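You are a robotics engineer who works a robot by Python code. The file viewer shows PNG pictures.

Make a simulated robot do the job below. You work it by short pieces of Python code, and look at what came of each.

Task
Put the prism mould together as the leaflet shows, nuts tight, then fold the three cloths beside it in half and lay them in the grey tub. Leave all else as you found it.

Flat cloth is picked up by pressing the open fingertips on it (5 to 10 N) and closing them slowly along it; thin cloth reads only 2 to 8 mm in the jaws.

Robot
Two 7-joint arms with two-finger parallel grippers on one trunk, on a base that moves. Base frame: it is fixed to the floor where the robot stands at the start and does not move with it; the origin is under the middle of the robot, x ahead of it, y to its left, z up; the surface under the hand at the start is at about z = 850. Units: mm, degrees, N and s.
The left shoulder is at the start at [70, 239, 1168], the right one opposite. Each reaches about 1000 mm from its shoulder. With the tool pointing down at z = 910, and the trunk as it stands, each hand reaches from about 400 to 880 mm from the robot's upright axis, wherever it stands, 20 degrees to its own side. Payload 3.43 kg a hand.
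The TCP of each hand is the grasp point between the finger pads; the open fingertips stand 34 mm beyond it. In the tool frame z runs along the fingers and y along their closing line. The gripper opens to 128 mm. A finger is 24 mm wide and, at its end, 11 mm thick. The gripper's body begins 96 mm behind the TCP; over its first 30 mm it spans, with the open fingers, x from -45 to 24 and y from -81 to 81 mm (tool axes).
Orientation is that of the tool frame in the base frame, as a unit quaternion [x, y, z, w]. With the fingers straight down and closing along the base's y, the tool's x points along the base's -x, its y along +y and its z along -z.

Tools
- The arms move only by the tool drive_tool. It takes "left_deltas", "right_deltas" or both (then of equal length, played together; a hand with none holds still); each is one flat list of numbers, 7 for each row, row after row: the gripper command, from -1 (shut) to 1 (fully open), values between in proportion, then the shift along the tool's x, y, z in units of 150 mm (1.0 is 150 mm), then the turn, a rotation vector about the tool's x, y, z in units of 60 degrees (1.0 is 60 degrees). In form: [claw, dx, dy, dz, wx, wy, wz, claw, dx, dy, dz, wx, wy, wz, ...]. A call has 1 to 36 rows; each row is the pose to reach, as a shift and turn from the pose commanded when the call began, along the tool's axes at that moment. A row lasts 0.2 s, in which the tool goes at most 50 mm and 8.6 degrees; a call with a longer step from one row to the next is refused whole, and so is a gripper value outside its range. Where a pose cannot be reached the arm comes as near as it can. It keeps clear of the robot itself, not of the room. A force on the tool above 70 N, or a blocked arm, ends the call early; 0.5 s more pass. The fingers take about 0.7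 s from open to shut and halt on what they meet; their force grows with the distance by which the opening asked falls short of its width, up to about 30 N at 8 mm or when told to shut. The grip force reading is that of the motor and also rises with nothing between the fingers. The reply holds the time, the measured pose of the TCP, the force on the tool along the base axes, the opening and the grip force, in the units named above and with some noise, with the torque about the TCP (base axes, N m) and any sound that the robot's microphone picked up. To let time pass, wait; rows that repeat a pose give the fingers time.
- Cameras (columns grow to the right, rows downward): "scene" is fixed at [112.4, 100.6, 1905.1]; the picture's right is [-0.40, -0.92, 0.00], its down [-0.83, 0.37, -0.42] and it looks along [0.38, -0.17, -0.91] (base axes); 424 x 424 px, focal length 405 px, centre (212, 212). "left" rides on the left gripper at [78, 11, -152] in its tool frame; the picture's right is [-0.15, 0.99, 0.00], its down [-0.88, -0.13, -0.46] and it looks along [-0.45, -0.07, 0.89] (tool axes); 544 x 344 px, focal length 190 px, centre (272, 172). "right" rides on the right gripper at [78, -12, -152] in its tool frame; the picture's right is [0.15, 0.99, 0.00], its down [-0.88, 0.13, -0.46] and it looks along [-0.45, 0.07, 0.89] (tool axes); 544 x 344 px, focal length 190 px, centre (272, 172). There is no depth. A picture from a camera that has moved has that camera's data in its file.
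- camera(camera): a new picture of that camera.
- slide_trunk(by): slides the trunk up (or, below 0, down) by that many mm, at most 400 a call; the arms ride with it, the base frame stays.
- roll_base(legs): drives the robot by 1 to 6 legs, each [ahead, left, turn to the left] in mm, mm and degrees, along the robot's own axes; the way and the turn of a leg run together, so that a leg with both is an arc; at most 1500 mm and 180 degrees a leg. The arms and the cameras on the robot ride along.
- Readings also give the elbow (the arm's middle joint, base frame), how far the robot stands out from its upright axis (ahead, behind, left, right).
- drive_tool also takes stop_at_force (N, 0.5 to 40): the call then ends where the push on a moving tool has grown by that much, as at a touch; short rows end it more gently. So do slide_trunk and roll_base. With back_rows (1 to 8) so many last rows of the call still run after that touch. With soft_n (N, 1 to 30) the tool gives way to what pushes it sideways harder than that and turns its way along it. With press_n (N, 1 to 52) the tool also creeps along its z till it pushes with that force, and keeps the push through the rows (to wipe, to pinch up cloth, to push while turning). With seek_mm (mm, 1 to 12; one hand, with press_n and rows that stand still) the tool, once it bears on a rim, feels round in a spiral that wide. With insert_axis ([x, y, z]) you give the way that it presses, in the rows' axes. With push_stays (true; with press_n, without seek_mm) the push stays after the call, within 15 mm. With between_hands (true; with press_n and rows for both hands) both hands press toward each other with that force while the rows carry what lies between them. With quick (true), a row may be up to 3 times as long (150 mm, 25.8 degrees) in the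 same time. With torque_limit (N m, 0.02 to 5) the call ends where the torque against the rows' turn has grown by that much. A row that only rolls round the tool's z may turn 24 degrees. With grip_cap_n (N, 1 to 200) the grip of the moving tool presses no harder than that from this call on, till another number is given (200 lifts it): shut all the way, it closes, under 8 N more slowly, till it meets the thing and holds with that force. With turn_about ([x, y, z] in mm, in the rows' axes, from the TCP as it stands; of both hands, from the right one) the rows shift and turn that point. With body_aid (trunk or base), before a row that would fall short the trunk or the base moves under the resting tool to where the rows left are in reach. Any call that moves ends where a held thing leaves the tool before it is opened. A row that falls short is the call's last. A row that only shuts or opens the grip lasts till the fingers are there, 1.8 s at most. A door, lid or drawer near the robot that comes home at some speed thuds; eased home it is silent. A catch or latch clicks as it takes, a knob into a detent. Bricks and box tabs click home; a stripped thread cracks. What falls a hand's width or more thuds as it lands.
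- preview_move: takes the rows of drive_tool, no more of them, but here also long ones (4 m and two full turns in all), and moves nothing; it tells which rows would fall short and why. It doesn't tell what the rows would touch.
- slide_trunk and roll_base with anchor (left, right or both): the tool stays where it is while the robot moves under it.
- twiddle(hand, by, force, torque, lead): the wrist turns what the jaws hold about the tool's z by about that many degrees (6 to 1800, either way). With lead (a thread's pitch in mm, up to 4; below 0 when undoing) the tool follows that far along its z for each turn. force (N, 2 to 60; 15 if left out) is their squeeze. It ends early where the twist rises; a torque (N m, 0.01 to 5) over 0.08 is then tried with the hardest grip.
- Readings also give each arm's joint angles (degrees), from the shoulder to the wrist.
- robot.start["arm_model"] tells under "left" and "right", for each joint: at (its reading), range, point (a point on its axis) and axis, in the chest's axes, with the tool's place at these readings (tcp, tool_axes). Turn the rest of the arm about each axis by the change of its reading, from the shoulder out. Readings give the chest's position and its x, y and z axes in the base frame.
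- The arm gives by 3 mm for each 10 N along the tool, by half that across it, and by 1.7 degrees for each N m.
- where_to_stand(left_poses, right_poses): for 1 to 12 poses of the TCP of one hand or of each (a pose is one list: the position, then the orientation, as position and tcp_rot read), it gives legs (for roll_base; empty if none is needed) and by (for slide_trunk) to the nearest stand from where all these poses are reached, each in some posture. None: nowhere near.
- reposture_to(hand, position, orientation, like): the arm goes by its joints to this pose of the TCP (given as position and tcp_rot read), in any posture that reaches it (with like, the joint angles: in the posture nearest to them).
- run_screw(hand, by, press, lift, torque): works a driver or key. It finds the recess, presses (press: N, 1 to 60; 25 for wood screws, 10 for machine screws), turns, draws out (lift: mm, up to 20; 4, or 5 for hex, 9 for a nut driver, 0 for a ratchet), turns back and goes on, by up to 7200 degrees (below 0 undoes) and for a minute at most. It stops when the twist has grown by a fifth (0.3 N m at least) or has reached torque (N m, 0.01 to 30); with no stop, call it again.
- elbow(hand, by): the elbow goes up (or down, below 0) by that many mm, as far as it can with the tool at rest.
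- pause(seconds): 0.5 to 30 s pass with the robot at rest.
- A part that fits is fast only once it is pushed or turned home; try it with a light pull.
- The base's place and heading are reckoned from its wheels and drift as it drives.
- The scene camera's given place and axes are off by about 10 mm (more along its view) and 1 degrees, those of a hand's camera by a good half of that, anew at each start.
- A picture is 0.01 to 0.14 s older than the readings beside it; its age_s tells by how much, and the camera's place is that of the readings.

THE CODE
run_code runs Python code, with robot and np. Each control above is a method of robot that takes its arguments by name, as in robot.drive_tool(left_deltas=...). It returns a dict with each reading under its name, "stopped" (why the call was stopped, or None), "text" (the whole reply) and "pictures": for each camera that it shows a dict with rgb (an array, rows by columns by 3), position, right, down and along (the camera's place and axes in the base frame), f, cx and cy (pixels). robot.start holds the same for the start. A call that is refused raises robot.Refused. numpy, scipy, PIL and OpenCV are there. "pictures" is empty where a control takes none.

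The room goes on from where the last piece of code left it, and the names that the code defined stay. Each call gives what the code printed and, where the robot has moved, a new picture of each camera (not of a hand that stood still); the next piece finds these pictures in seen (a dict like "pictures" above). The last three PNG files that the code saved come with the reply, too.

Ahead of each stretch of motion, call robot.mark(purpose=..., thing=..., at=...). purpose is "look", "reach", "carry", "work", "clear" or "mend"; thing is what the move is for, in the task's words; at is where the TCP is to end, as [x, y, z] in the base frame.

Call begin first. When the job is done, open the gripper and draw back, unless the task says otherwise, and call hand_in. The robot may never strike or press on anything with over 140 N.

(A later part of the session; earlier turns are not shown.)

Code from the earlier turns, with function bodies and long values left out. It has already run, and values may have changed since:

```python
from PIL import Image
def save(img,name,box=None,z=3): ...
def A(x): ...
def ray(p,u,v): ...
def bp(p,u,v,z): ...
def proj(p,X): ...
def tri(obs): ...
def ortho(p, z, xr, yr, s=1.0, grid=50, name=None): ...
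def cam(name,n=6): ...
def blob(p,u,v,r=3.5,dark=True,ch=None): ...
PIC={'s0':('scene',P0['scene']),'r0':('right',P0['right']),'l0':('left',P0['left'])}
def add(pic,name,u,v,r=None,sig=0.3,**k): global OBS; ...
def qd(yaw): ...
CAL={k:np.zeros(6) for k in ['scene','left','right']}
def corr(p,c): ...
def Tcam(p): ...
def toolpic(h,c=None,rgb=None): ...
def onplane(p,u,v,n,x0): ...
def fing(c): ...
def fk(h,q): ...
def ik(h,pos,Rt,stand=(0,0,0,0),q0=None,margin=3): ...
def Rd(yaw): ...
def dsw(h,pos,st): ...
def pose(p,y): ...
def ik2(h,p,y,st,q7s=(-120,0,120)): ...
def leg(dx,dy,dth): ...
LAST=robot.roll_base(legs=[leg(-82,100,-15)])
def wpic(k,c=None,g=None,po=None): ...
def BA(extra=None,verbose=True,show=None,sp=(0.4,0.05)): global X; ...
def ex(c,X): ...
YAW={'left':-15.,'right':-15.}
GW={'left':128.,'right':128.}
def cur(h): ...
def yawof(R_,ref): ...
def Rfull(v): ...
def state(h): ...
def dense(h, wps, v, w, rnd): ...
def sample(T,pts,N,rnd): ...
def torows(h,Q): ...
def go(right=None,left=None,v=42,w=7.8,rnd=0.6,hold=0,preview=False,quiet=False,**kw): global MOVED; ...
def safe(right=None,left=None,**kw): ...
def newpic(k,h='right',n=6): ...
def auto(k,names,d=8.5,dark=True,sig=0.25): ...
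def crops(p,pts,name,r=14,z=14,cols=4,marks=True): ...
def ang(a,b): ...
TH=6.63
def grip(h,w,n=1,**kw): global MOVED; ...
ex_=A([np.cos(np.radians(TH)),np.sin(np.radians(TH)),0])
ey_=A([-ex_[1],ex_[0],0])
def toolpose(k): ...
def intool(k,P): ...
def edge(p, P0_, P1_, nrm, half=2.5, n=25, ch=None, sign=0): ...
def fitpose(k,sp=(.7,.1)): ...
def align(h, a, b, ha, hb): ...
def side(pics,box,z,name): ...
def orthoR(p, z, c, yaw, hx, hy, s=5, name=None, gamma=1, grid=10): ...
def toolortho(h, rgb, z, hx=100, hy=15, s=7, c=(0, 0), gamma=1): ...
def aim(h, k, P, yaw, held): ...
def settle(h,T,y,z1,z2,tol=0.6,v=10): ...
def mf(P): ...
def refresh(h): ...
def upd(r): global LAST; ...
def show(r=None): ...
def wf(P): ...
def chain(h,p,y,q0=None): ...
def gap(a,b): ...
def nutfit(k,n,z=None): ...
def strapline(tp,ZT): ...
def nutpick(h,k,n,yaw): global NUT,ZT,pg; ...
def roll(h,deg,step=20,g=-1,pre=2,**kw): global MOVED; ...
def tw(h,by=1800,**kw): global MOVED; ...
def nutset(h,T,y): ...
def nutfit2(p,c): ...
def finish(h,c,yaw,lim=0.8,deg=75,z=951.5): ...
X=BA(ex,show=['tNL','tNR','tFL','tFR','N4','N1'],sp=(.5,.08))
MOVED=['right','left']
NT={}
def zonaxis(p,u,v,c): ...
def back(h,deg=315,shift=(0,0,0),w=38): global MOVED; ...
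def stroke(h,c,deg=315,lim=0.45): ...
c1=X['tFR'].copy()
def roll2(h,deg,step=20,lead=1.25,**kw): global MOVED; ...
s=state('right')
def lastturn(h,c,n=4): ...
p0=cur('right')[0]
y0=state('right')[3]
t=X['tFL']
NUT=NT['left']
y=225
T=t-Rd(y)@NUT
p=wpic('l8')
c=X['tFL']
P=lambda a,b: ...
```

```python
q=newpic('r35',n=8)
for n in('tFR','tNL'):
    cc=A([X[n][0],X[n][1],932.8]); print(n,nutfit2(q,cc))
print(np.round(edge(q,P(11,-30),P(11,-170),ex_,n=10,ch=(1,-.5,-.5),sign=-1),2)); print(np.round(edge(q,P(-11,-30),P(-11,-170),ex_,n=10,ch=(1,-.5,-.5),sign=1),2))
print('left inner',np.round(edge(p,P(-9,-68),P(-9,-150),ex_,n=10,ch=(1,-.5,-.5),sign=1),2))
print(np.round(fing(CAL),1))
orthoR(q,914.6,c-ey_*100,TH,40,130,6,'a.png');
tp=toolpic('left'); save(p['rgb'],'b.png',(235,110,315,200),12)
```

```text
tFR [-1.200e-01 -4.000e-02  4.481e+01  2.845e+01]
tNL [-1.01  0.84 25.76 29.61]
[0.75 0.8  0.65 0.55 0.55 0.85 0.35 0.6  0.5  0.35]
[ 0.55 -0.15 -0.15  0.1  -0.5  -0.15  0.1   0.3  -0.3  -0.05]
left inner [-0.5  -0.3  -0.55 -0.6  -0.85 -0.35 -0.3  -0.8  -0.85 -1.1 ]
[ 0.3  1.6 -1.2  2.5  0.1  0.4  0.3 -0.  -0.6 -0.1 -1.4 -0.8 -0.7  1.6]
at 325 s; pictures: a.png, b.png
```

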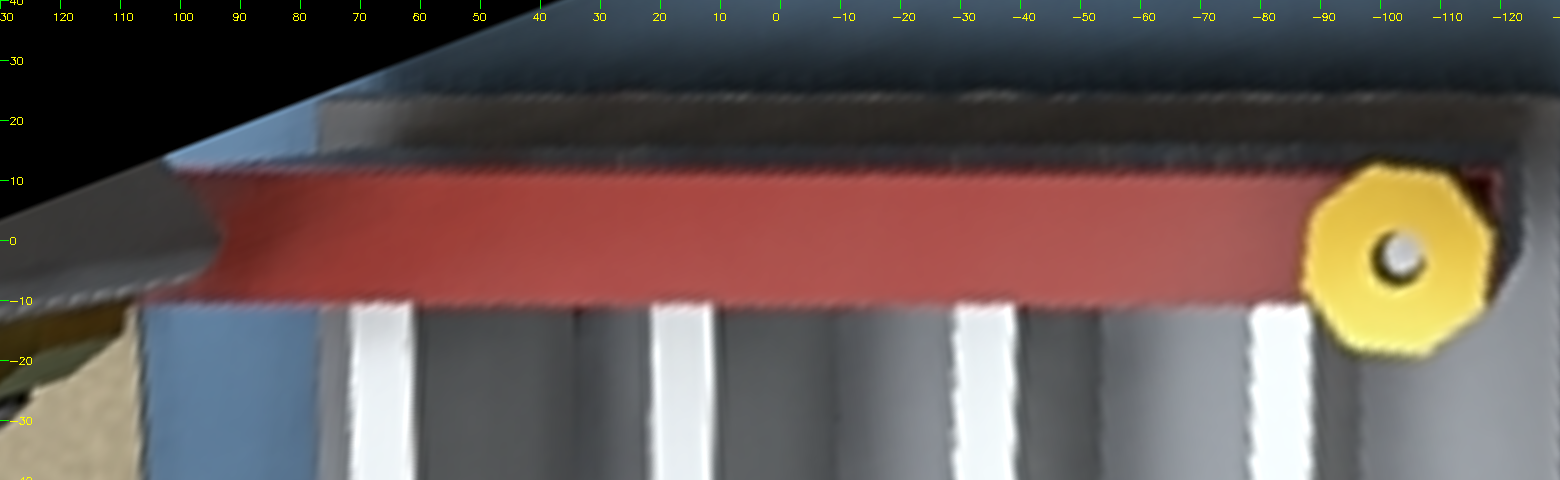

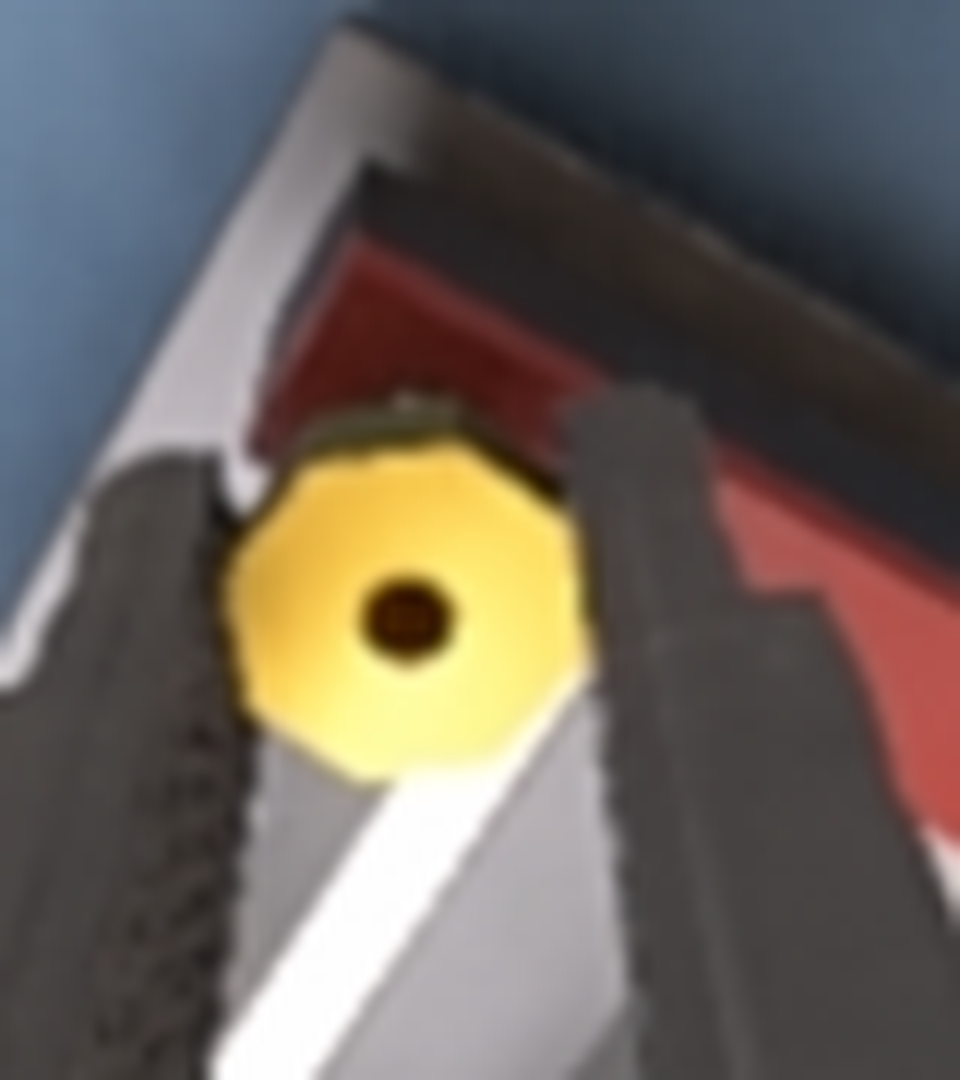

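```python
T=aim('left','l8',X['tFL']+ex_*1.2+ey_*1.1,y,(NUT[0],0.15,37)); print(T)
z=nutset('left',T,y)
if z<958:
    robot.mark(purpose='work',thing='fourth nut: screw it down tight',at=[T[0],T[1],951.5])
    roll('left',295,press_n=5,torque_limit=0.5,turn_about=[-0.6,0,0])
```

```text
[ 418.96615223 -201.85184031  964.13506917]
err [0.82 0.26]
left pos [419.12, -200.57, 956.39] yaw 225.32 tilt 0.30 -0.02 F [0.2, 5.5, 3.4] T [-0.19, -0.1, 0.01] w 27.2 29.3 q [107.9, -7.9, -110.1, 79.2, -67.6, 72.4, 140.6]
{'stopped': "stopped in row 7 (left hand): the force on the tool changed by as much as was asked; the commanded pose now lies on the row's line, as far along as the tool got", 'clock': 328.2, 'chest position': [-78.1, 97.6, 1167.0]}
left pos [418.44, -201.56, 955.34] yaw -69.79 tilt -0.22 0.01 F [2.2, 4.0, 3.9] T [0.01, -0.09, 0.02] w 27.2 30.4 q [94.7, -5.1, -92.0, 79.6, -85.3, 88.1, -150.4]
{'stopped': None, 'clock': 332.8, 'chest position': [-77.9, 97.8, 1167.1]}
at 333 s; pictures: scene, left
```

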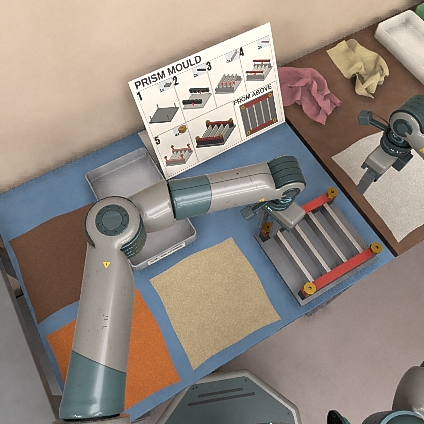

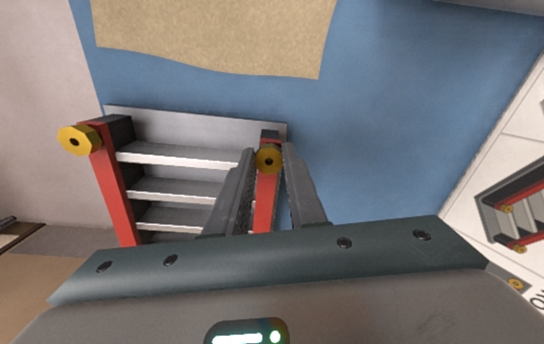

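```python
cL=A([418.8,-201.3,932.5])
def roll3(h,angs,lead=1.25):
    global MOVED
    rows=[]
    for a in angs: rows+=[-1,0,0,0,0,0,a/60]
    y0=state(h)[3]
    r=robot.drive_tool(**{h+'_deltas':[float(x) for x in rows]}); upd(r); MOVED=[h]; YAW[h]=yawof(cur(h)[1],y0-angs[-1]); show(); return r
p0,R0=cur('left'); d=R0.T@(A([cL[0],cL[1],p0[2]])-p0+A([.3,.6,0])); d[2]=0.3
back('left',315,d); grip('left',0)
roll3('left',np.linspace(0,315,16)[1:])
p0,R0=cur('left')
back('left',315,(0,0,1.0)); grip('left',0)
roll3('left',np.linspace(0,315,16)[1:])
p=newpic('tmp','left',n=8); print(nutfit2(p,cL),state('left')[3]%45)
```

```text
left pos [417.95, -201.25, 954.15] yaw 245.03 tilt 0.11 -0.11 F [-0.2, 0.1, 0.4] T [0.0, -0.03, 0.0] w 38.2 0.1 q [106.0, -7.2, -107.8, 79.6, -70.5, 74.1, 161.5]
{'stopped': None, 'clock': 337.0, 'chest position': [-78.0, 96.9, 1167.7]}
left pos [418.39, -201.38, 954.14] yaw 245.02 tilt 0.13 -0.09 F [0.3, -0.5, 0.7] T [-0.05, -0.09, 0.01] w 27.2 29.9 q [105.9, -7.3, -107.8, 79.5, -70.5, 74.1, 161.4]
{'stopped': None, 'clock': 337.6, 'chest position': [-77.9, 96.9, 1167.7]}
left pos [418.64, -202.21, 952.98] yaw -69.96 tilt 0.04 0.04 F [2.6, -2.9, 0.4] T [-0.09, 0.06, 0.04] w 27.2 30.4 q [94.0, -5.1, -91.4, 79.6, -86.1, 88.8, -150.5]
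{'stopped': None, 'clock': 341.2, 'chest position': [-77.3, 96.2, 1167.1]}
left pos [418.42, -200.1, 953.44] yaw 244.86 tilt 0.07 0.10 F [0.5, 0.2, 0.4] T [-0.02, 0.08, 0.0] w 38.2 0.2 q [103.0, -6.3, -103.9, 79.7, -74.3, 77.5, 162.3]
{'stopped': None, 'clock': 345.7, 'chest position': [-78.0, 97.0, 1167.9]}
left pos [418.84, -200.22, 953.42] yaw 244.89 tilt 0.08 0.06 F [1.1, -0.6, 0.3] T [-0.04, -0.01, 0.0] w 27.2 29.6 q [103.0, -6.3, -103.9, 79.6, -74.4, 77.5, 162.3]
{'stopped': None, 'clock': 346.2, 'chest position': [-77.9, 96.9, 1167.9]}
left pos [418.34, -201.13, 952.29] yaw -70.17 tilt 0.02 0.16 F [1.9, -2.6, 1.3] T [0.02, -0.04, 0.02] w 27.2 29.7 q [93.2, -5.0, -90.6, 79.8, -86.9, 89.5, -150.6]
{'stopped': None, 'clock': 349.9, 'chest position': [-77.5, 96.5, 1167.9]}
[-0.26 -0.2  18.83 27.64] 19.825569130623123
at 350 s; pictures: scene, left
```

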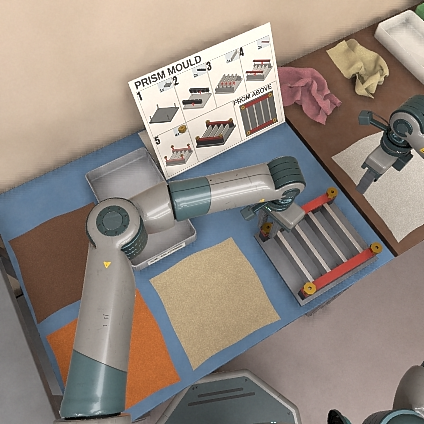

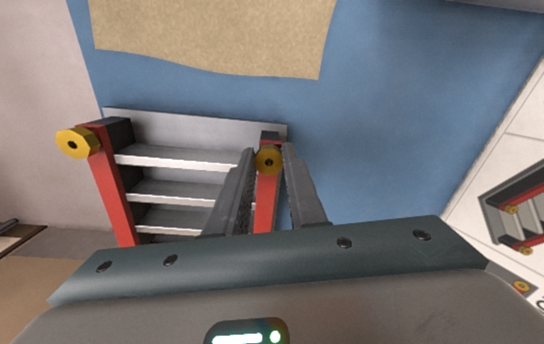

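```python
back('left',315,(0,0,0.3)); grip('left',0)
roll3('left',list(np.linspace(0,140,8)[1:])+[154,164,172,178])
p=newpic('tmp','left',n=8); f=nutfit2(p,cL); lag=(f[2]-state('left')[3]+22.5)%45-22.5; print(f,lag)
if lag<4 and LAST['left_grip_width']<28: lastturn('left',cL,6)
```

```text
left pos [418.27, -200.28, 952.89] yaw 245.01 tilt 0.09 -0.35 F [-0.2, 0.8, 0.2] T [-0.12, -0.04, 0.01] w 38.2 0.0 q [103.4, -6.4, -104.3, 79.9, -74.3, 77.1, 162.8]
{'stopped': None, 'clock': 354.0, 'chest position': [-78.0, 97.0, 1167.3]}
left pos [418.74, -200.42, 952.76] yaw 245.05 tilt 0.09 -0.40 F [2.9, -1.2, 0.4] T [-0.09, 0.03, -0.02] w 27.2 30.4 q [103.4, -6.4, -104.3, 80.0, -74.4, 77.1, 162.9]
{'stopped': None, 'clock': 354.5, 'chest position': [-77.5, 96.7, 1167.3]}
left pos [420.62, -202.33, 952.1] yaw 67.52 tilt -0.26 0.07 F [1.8, -2.1, 0.8] T [-0.13, 0.15, 0.42] w 27.2 29.8 q [96.0, -5.0, -94.3, 80.0, -83.5, 85.9, -13.2]
{'stopped': None, 'clock': 357.2, 'chest position': [-77.4, 96.4, 1167.3]}
[ 1.53 -1.55 23.01 27.19] 0.49337077066893187
left pos [420.65, -202.36, 952.12] yaw 54.54 tilt -0.20 0.15 F [1.4, -1.0, 0.4] T [-0.03, -0.05, 0.71] w 27.2 29.8 q [95.6, -5.0, -93.9, 79.8, -83.8, 86.4, -26.2]
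{'stopped': None, 'clock': 358.4, 'chest position': [-77.5, 96.7, 1167.3]}
[ 1.3  -1.61 11.59 27.19] 2.0523356506104733
left pos [419.55, -202.82, 952.36] yaw 39.51 tilt -0.06 0.04 F [1.6, -0.6, 0.3] T [-0.13, -0.14, 0.4] w 29.0 30.2 q [95.3, -5.1, -93.4, 79.8, -84.3, 86.9, -41.1]
{'stopped': None, 'clock': 359.7, 'chest position': [-77.5, 96.7, 1167.3]}
[ 0.63 -1.49 11.24 27.57] 16.725093772304973
at 360 s; pictures: scene, left
```

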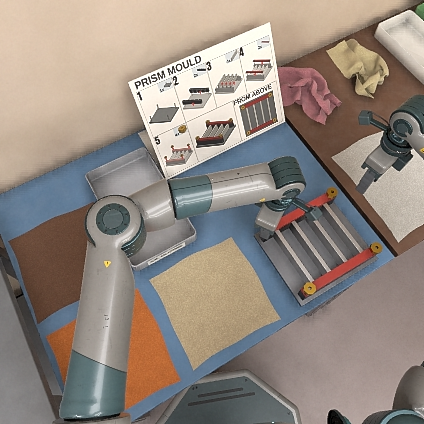

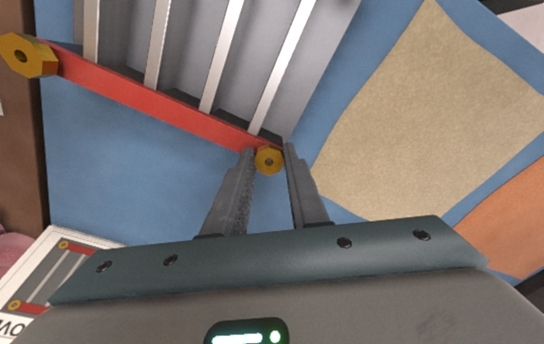

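```python
def ts(a,b,z=0): return A([0,0,z])+ex_*a+ey_*b     # table frame -> base frame
ctr=ts(520,100)
orthoR(wpic('s1'),850,ctr,TH,380,340,1.9,'a.png',grid=20)
orthoR(wpic('s0'),850,ctr,TH,380,340,1.9,'b.png',grid=20)
save(PIC['l0'][1]['rgb'],'c.png',(110,40,300,240),6)
```

```text
at 360 s; pictures: a.png, b.png, c.png
```

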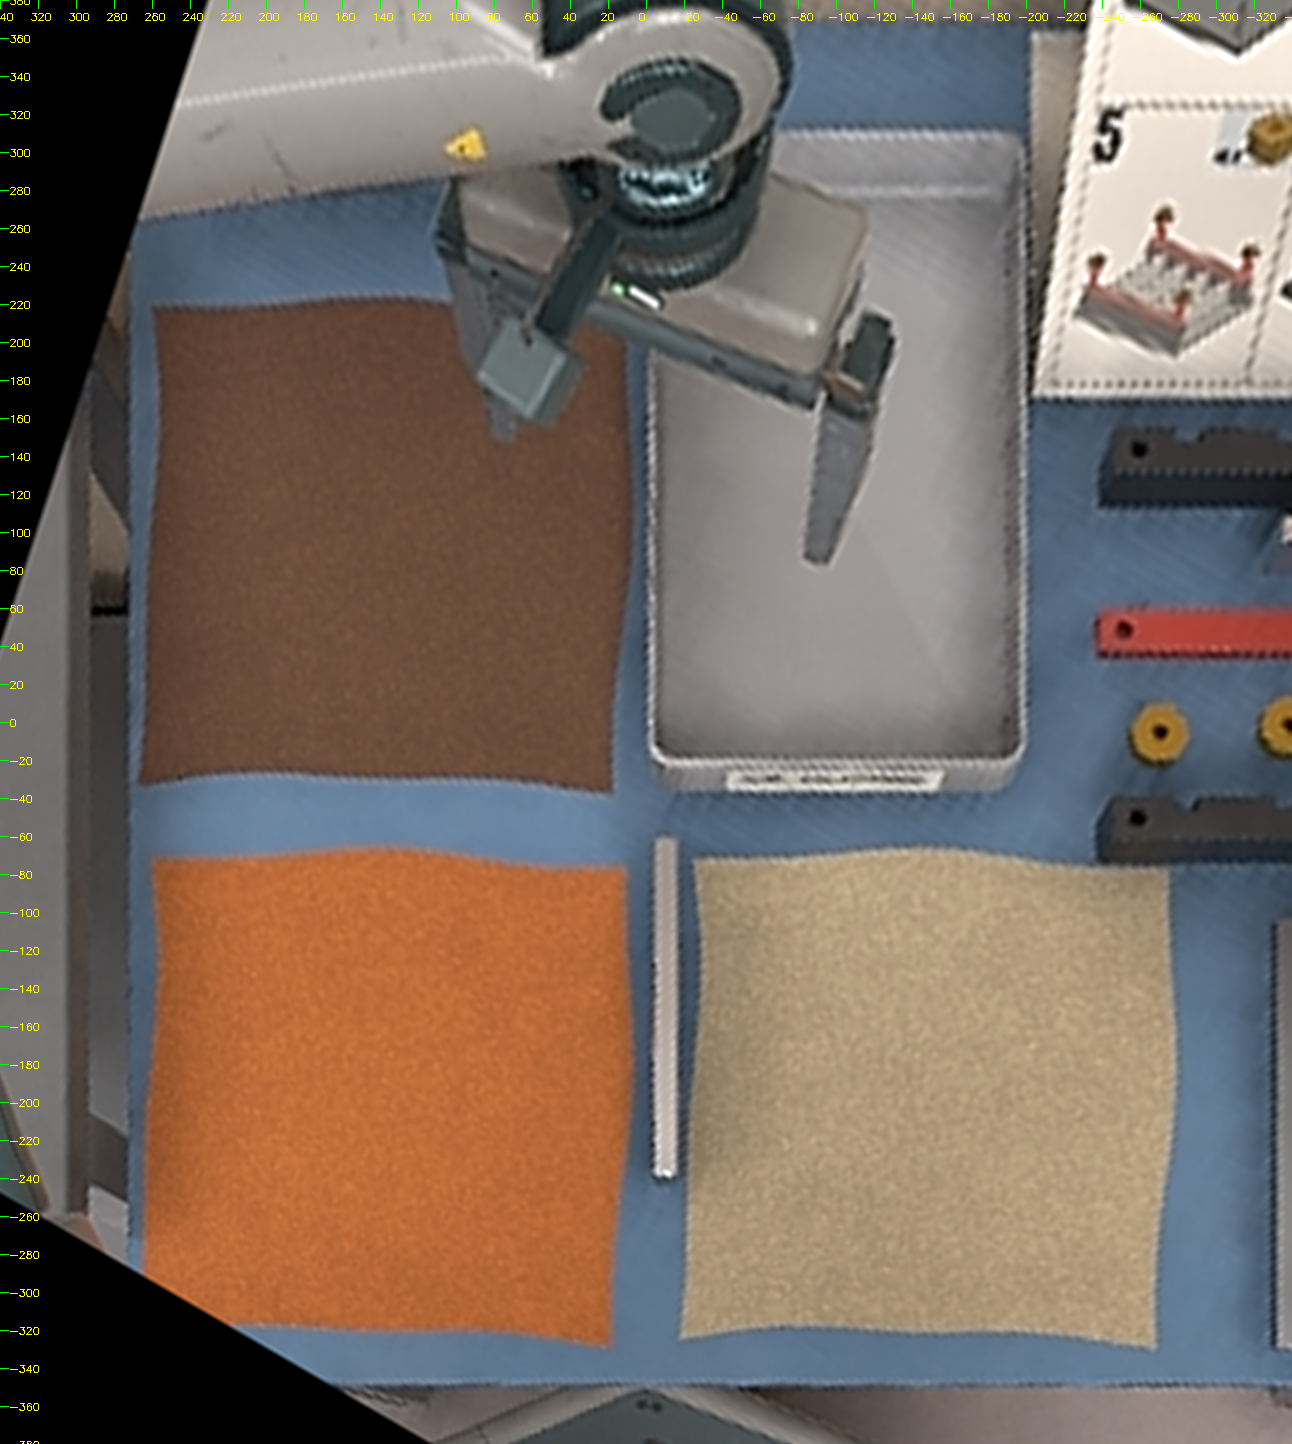

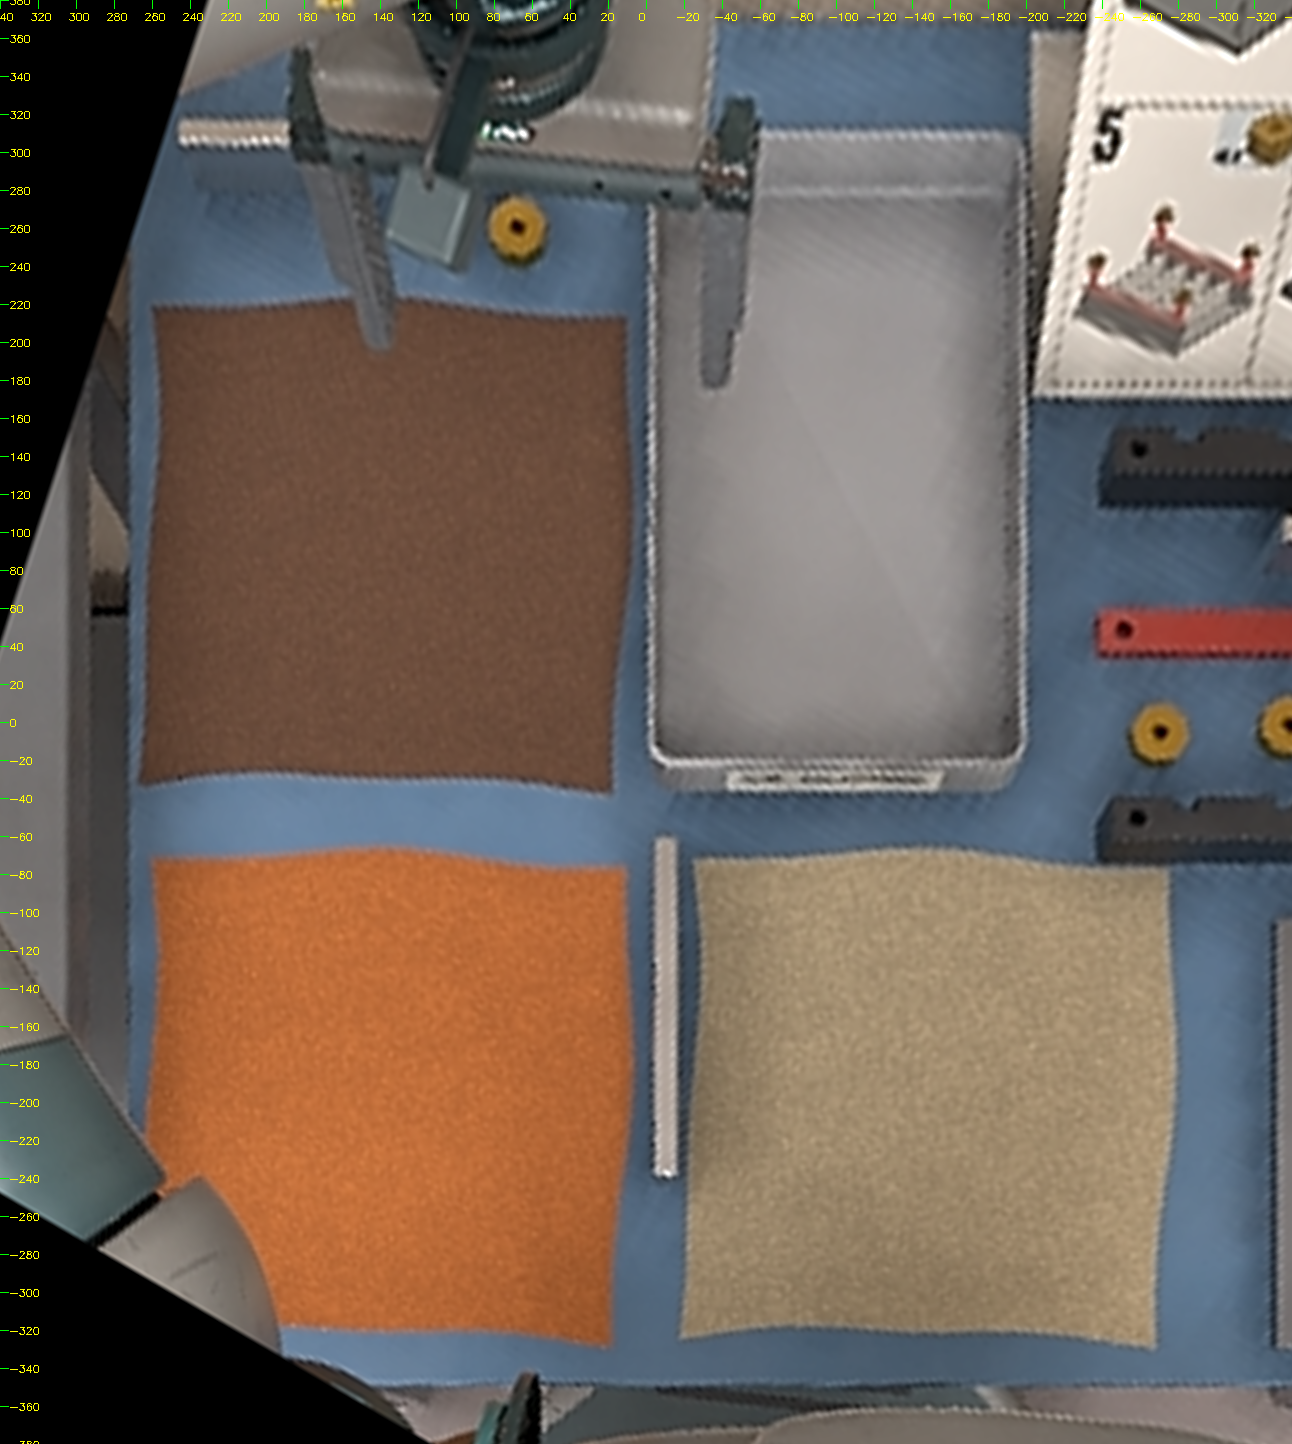

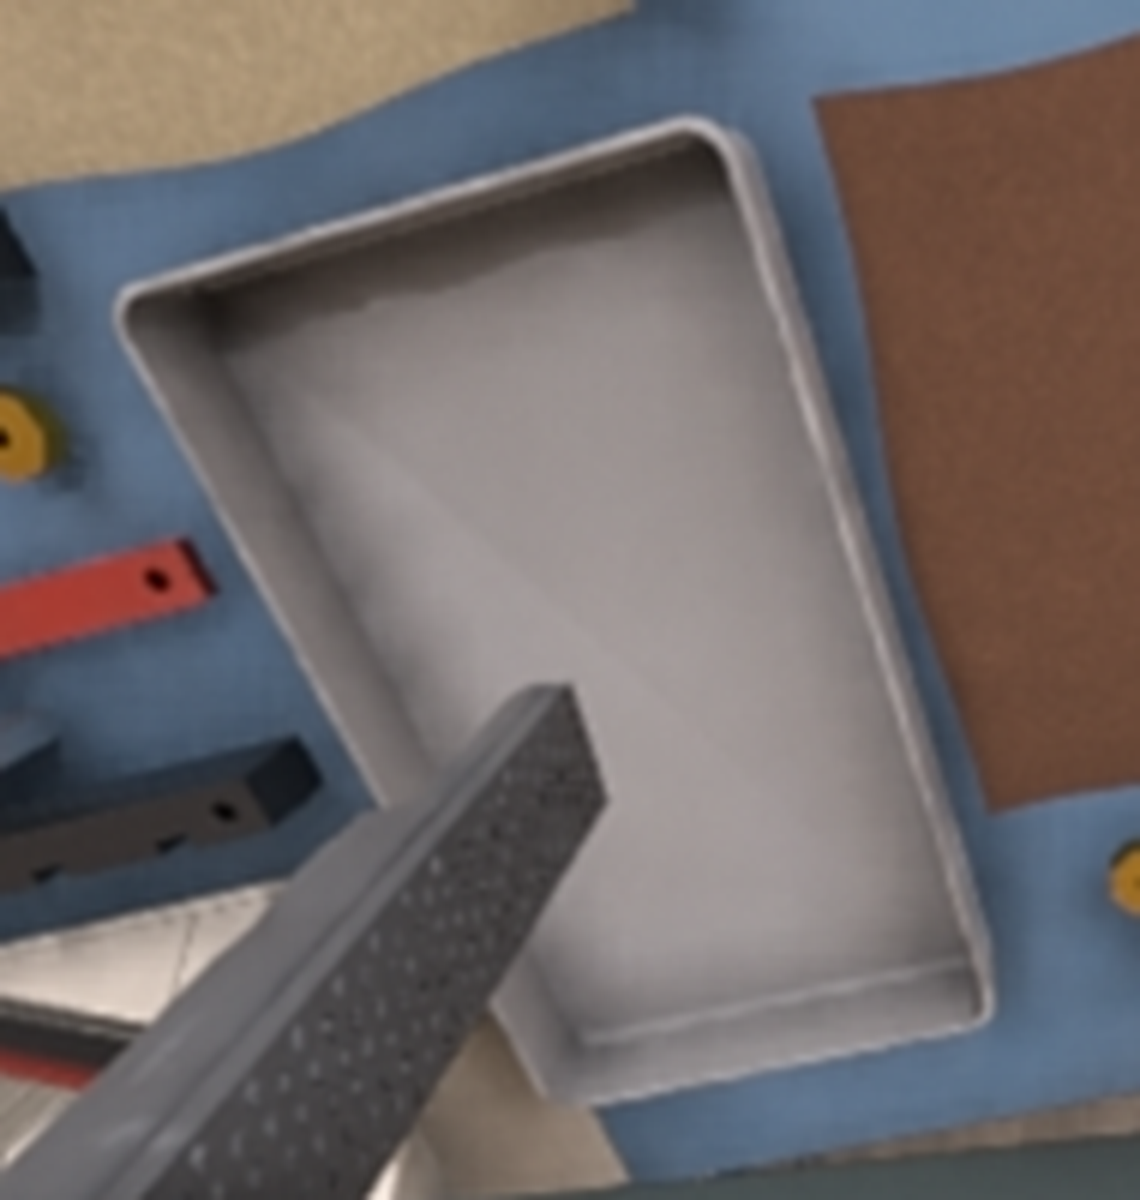

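```python
def dsw2(h,a,b,z,st):
    sa,sb,hd,tz=st; c,s=np.cos(np.radians(hd)),np.sin(np.radians(hd)); yy=239.5 if h=='left' else -239.5
    return np.sqrt((a-(sa+71*c-yy*s))**2+(b-(sb+71*s+yy*c))**2+(z+236-1166-tz)**2)
CL={'tan':(325,-49),'orange':(325,236),'brown':(614,236)}
HS=98
def margins(st,far,names):
    d=[]
    for n in names:
        a,b=CL[n]
        for z in(884,950): d+=[dsw2('left',a,b+HS,z,st),dsw2('right',a,b-HS,z,st)]
    near='left' if far=='right' else 'right'
    for b,z in((-45,1010),(50,892)): d+=[dsw2(far,636+HS,b,z,st),dsw2(near,636-HS,b,z,st)]
    return min(min(d)-312,765-max(d))
for names in(['tan','orange','brown'],['tan'],['orange'],['brown'],['orange','brown'],['tan','brown']):
  for far in('left','right'):
    R_=[(round(margins((sa,sb,hd,tz),far,names)),(sa,sb,hd,tz)) for sa in range(-140,21,20) for sb in range(-120,201,20) for hd in range(-25,26,5) for tz in(0,100,200)]
    R_.sort(reverse=True); print(names,far,R_[:2],[r for r in R_ if r[1][3]==0][:2])
print('now',wf((LAST['robot x, y, heading'][0],LAST['robot x, y, heading'][1],0)))
```

```text
['tan', 'orange', 'brown'] left [(26, (0, -40, 0, 200)), (26, (0, -60, 0, 200))] [(13, (-40, -120, 5, 0)), (12, (-40, -100, 5, 0))]
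['tan', 'orange', 'brown'] right [(35, (-40, 200, 5, 200)), (32, (-20, 200, 0, 200))] [(20, (-60, 200, 0, 0)), (16, (-80, 200, 0, 0))]
['tan'] left [(69, (20, 180, -25, 200)), (64, (0, 160, -25, 200))] [(47, (0, 200, -25, 0)), (45, (20, 200, -25, 0))]
['tan'] right [(35, (-40, 200, 5, 200)), (33, (20, 200, -10, 200))] [(23, (20, 200, -20, 0)), (22, (0, 200, -15, 0))]
['orange'] left [(58, (-20, -120, -5, 200)), (57, (0, -120, 0, 200))] [(46, (-60, -120, -10, 0)), (41, (-60, -120, -5, 0))]
['orange'] right [(98, (-20, -40, 25, 100)), (98, (-20, -60, 25, 0))] [(98, (-20, -60, 25, 0)), (96, (0, -100, 25, 0))]
['brown'] left [(91, (20, 60, -15, 0)), (90, (20, 100, -20, 0))] [(91, (20, 60, -15, 0)), (90, (20, 100, -20, 0))]
['brown'] right [(145, (20, 0, 20, 0)), (141, (20, 20, 20, 0))] [(145, (20, 0, 20, 0)), (141, (20, 20, 20, 0))]
['orange', 'brown'] left [(43, (20, -80, 5, 200)), (42, (20, -120, 10, 100))] [(34, (0, -120, 10, 0)), (34, (0, -120, 5, 0))]
['orange', 'brown'] right [(88, (20, -120, 25, 0)), (87, (0, -80, 25, 0))] [(88, (20, -120, 25, 0)), (87, (0, -80, 25, 0))]
['tan', 'brown'] left [(59, (20, 160, -20, 200)), (57, (20, 200, -25, 200))] [(47, (0, 200, -25, 0)), (45, (20, 200, -25, 0))]
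['tan', 'brown'] right [(35, (-40, 200, 5, 200)), (33, (20, 200, -10, 200))] [(23, (20, 200, -20, 0)), (22, (0, 200, -15, 0))]
now [-70.6 112.7   0. ]
at 360 s; pictures: none, as the robot has not moved
```

```python
p0=cur('left')[0]; y0=state('left')[3]; pr=cur('right')[0]
robot.mark(purpose='clear',thing='fourth nut',at=[p0[0],p0[1],990])
grip('left',42)
a,b=CL['tan']; PL=ts(a+HS,b); PR=ts(a-HS,b)
robot.mark(purpose='reach',thing='tan cloth',at=[PL[0],PL[1],885])
W0=60
L_=[((p0[0],p0[1],990),y0,42,18),((PL[0],PL[1],985),TH,W0,35),((PL[0],PL[1],930),None,None,4.5),((PL[0],PL[1],900),None,None,5)]
R_=[((330,-420,1010),-80,50),((238,-120,1000),TH,W0),((PR[0],PR[1],960),None,None,35),((PR[0],PR[1],900),None,None,18)]
Q=go(right=R_,left=L_,preview=True)
print(np.round([np.linalg.norm(u[:2]-v[:2]) for u,v in zip(Q['left'],Q['right'])]))
print(np.round(Q['right'][:,3]))
```

```text
left pos [418.76, -202.48, 953.78] yaw 38.99 tilt -0.00 0.06 F [0.2, 0.4, 0.2] T [-0.09, 0.04, -0.01] w 41.9 0.0 q [95.4, -5.1, -93.4, 79.8, -84.2, 87.1, -41.6]
{'stopped': None, 'clock': 360.3, 'chest position': [-78.2, 97.1, 1167.4]}
30 rows: every row is in reach
[271. 267. 270. 291. 318. 346. 374. 401. 426. 435. 430. 414. 392. 369.
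 347. 326. 306. 287. 269. 254. 240. 229. 218. 207. 199. 196. 196. 196.
 196. 196.]
[-157. -151. -143. -136. -128. -120. -113. -105.  -98.  -90.  -82.  -75.
  -67.  -60.  -52.  -44.  -37.  -29.  -22.  -14.   -7.    1.    6.    7.
    7.    7.    7.    7.    7.    7.]
at 360 s; pictures: scene, left
```

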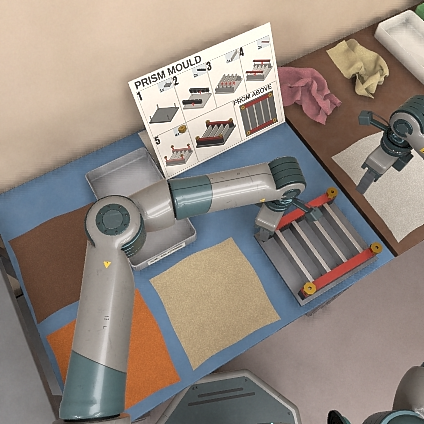

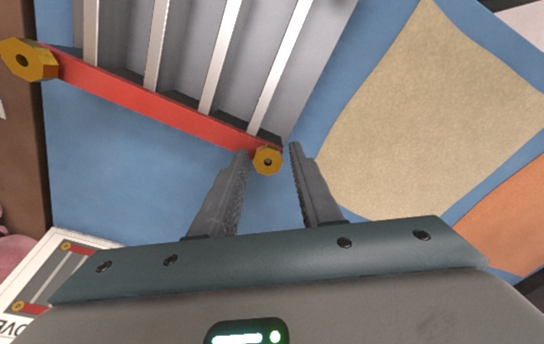

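```python
go(right=R_,left=L_); print(LAST['right_elbow'],LAST['left_elbow'])
```

```text
right pos [232.91, -21.24, 899.23] yaw 6.49 tilt -0.18 0.05 F [-0.2, 0.4, -0.1] T [-0.08, -0.04, 0.02] w 59.6 0.0 q [79.8, 17.5, -86.6, 140.5, -96.1, 97.9, -79.0]
left pos [425.26, -0.22, 898.42] yaw 6.80 tilt -0.20 0.11 F [0.1, -0.2, 0.4] T [0.04, 0.0, 0.01] w 59.0 0.1 q [90.2, 21.7, -95.2, 111.8, -91.9, 85.0, -68.2]
{'stopped': None, 'clock': 367.4, 'chest position': [-77.5, 99.6, 1167.0]}
[298.0, -348.0, 1095.0] [476.0, 334.0, 1166.0]
at 367 s; pictures: scene, right, left
```

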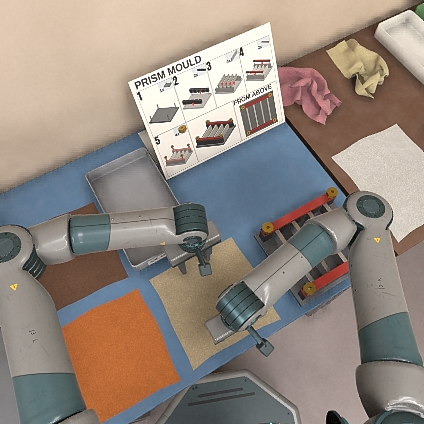

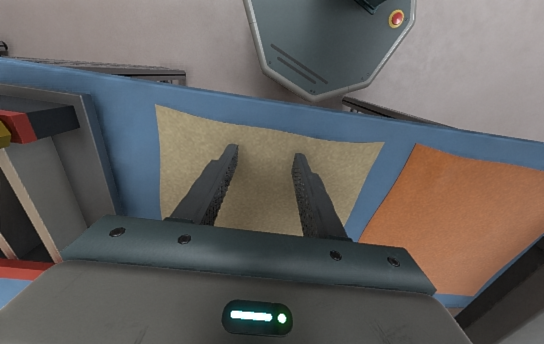

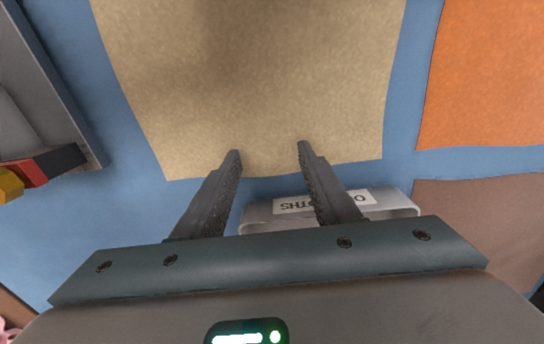

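```python
def both(rowsL,rowsR,**kw):
    global MOVED
    r=robot.drive_tool(left_deltas=[float(x) for x in rowsL],right_deltas=[float(x) for x in rowsR],**kw); upd(r); MOVED=['right','left']; show(); return r
def pinch(PL,PR,w0):
    go(right=[((PR[0],PR[1],885.5),TH,None,5)],left=[((PL[0],PL[1],885.5),TH,None,5)],rnd=0,stop_at_force=6)
    ws=[w0]*4+list(np.linspace(w0,0,11)[1:])+[0,0]
    rows=sum([[w/64-1,0,0,0,0,0,0] for w in ws],[])
    r=both(rows,rows,press_n=7); GW.update(left=0,right=0); return r
PL=ts(423,-50.5); PR=ts(227,-44.5)
robot.mark(purpose='work',thing='tan cloth: pinch it on its middle line',at=[PL[0],PL[1],884])
r=pinch(PL,PR,W0)
```

```text
right pos [230.31, -17.76, 885.68] yaw 6.53 tilt -0.21 0.08 F [-0.2, 0.0, 3.0] T [-0.22, 0.02, 0.03] w 59.6 0.0 q [78.3, 17.0, -88.1, 140.3, -98.4, 97.8, -78.8]
left pos [426.28, -1.68, 886.1] yaw 6.30 tilt -0.00 -0.33 F [-0.3, -0.2, 2.2] T [0.01, -0.1, 0.01] w 59.0 0.0 q [89.3, 21.3, -96.0, 111.4, -93.5, 84.5, -68.6]
{'stopped': None, 'clock': 368.7, 'chest position': [-77.8, 99.6, 1167.1]}
right pos [230.34, -16.52, 885.48] yaw 6.83 tilt 0.03 0.14 F [-0.5, 2.6, 8.3] T [-0.06, 0.2, -0.02] w 2.3 30.1 q [78.2, 17.2, -88.0, 140.2, -98.5, 97.6, -79.3]
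left pos [426.0, -1.44, 885.73] yaw 6.18 tilt -0.11 -0.42 F [0.3, 0.4, 6.8] T [-0.11, 0.0, 0.0] w 2.3 30.1 q [89.2, 21.4, -96.0, 111.4, -93.7, 84.5, -68.7]
{'stopped': None, 'clock': 372.2, 'chest position': [-78.6, 100.2, 1167.1]}
at 372 s; pictures: scene, right, left
```

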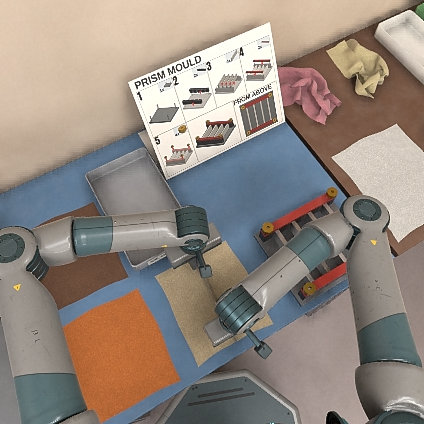

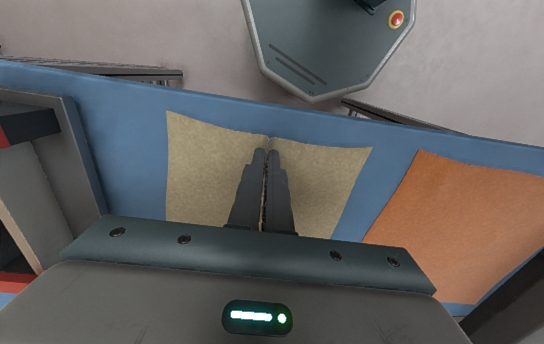

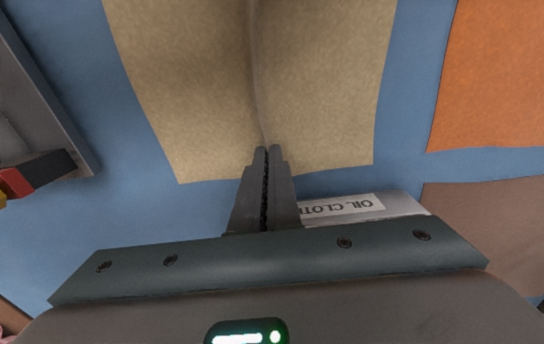

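```python
robot.mark(purpose='work',thing='tan cloth: fold it in half by lifting its middle line',at=[PL[0],PL[1],1055])
pl=cur('left')[0]; pr=cur('right')[0]
safe(right=[((pr[0],pr[1],900),TH,None,8),((pr[0]+4,pr[1]-2,1055),None,None,20)],left=[((pl[0],pl[1],900),TH,None,8),((pl[0]+5,pl[1]+2,1055),None,None,20)]);
s=cam('scene'); save(s['rgb'],'a.png',(120,170,320,380),6)
```

```text
right pos [234.39, -19.4, 1053.21] yaw 6.81 tilt -0.10 0.01 F [0.5, 0.5, -1.1] T [-0.07, -0.13, -0.02] w 2.3 29.9 q [98.3, 16.9, -73.2, 136.8, -70.6, 97.2, -79.3]
left pos [431.32, 0.06, 1051.94] yaw 6.65 tilt 0.09 0.16 F [-1.0, -0.5, -0.4] T [0.09, 0.04, -0.03] w 2.3 30.1 q [101.8, 21.5, -85.6, 108.0, -76.9, 94.8, -71.0]
{'stopped': None, 'clock': 375.1, 'chest position': [-77.5, 99.6, 1167.9]}
at 377 s; pictures: scene, right, left, a.png
```

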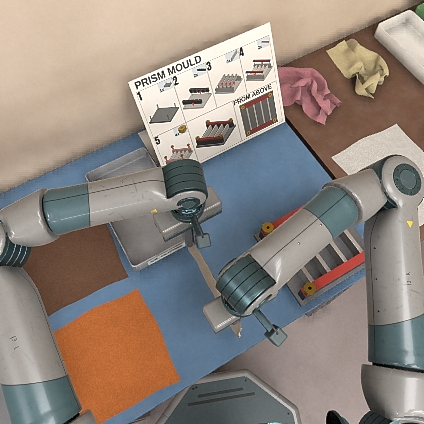

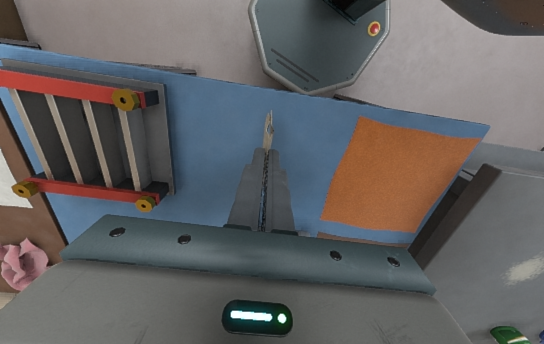

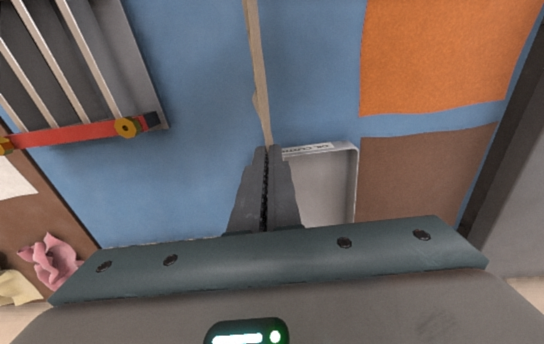

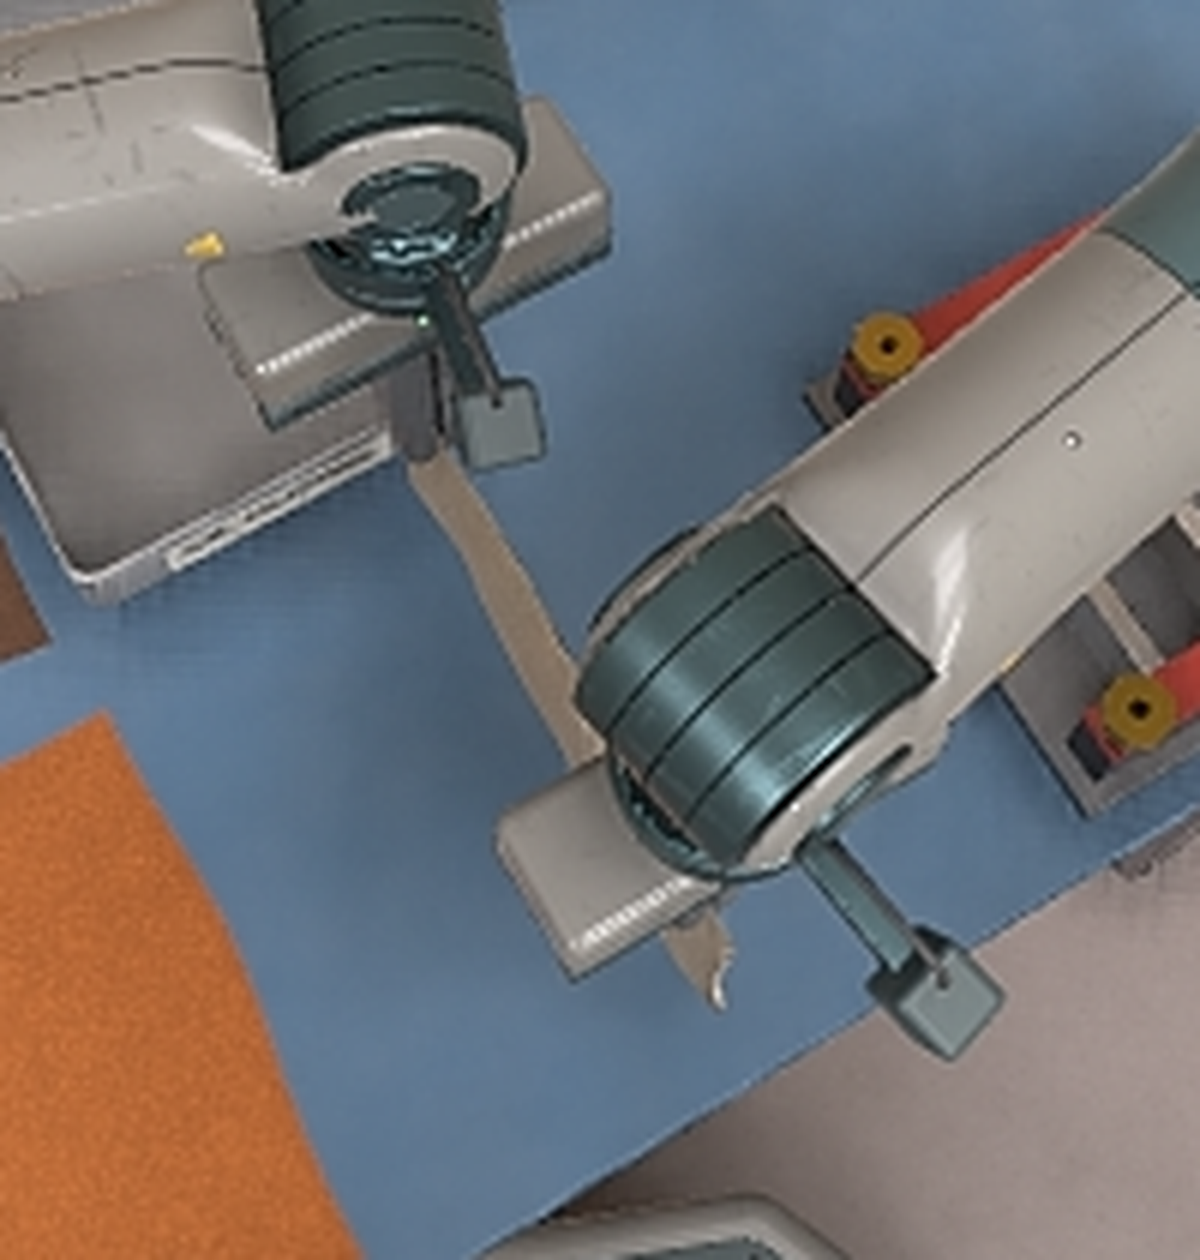

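```python
tp=toolpic('right')
for (u1,v1),(u2,v2),z in[((155.5,104),(384.5,142),48),((166,110.5),(373,147),34.3)]: a_,b_=bp(tp,u1,v1,z),bp(tp,u2,v2,z); print(np.round(a_),np.round(b_),np.linalg.norm(a_-b_))
tl=toolpic('left')
a_,b_=bp(tl,179,184,34.5),bp(tl,373,164,34.5); print(np.round(a_),np.round(b_),np.linalg.norm(a_-b_))
Image.fromarray(np.hstack([orthoR(wpic(k),898,ts(641.5,3),TH,180,110,2.4,None,grid=20) for k in('s0','l0','l1')])).save('a.png')
q=cam('right'); save(q['rgb'],'b.png',(240,95,300,165),12)
```

```text
[  39. -119.   48.] [ 35. 129.  48.] 248.10497716770954
[  37. -102.   34.] [ 31. 110.  34.] 212.5319437808081
[ -19. -105.   34.] [-24. 108.  34.] 212.9166766084458
at 381 s; pictures: a.png, b.png
```

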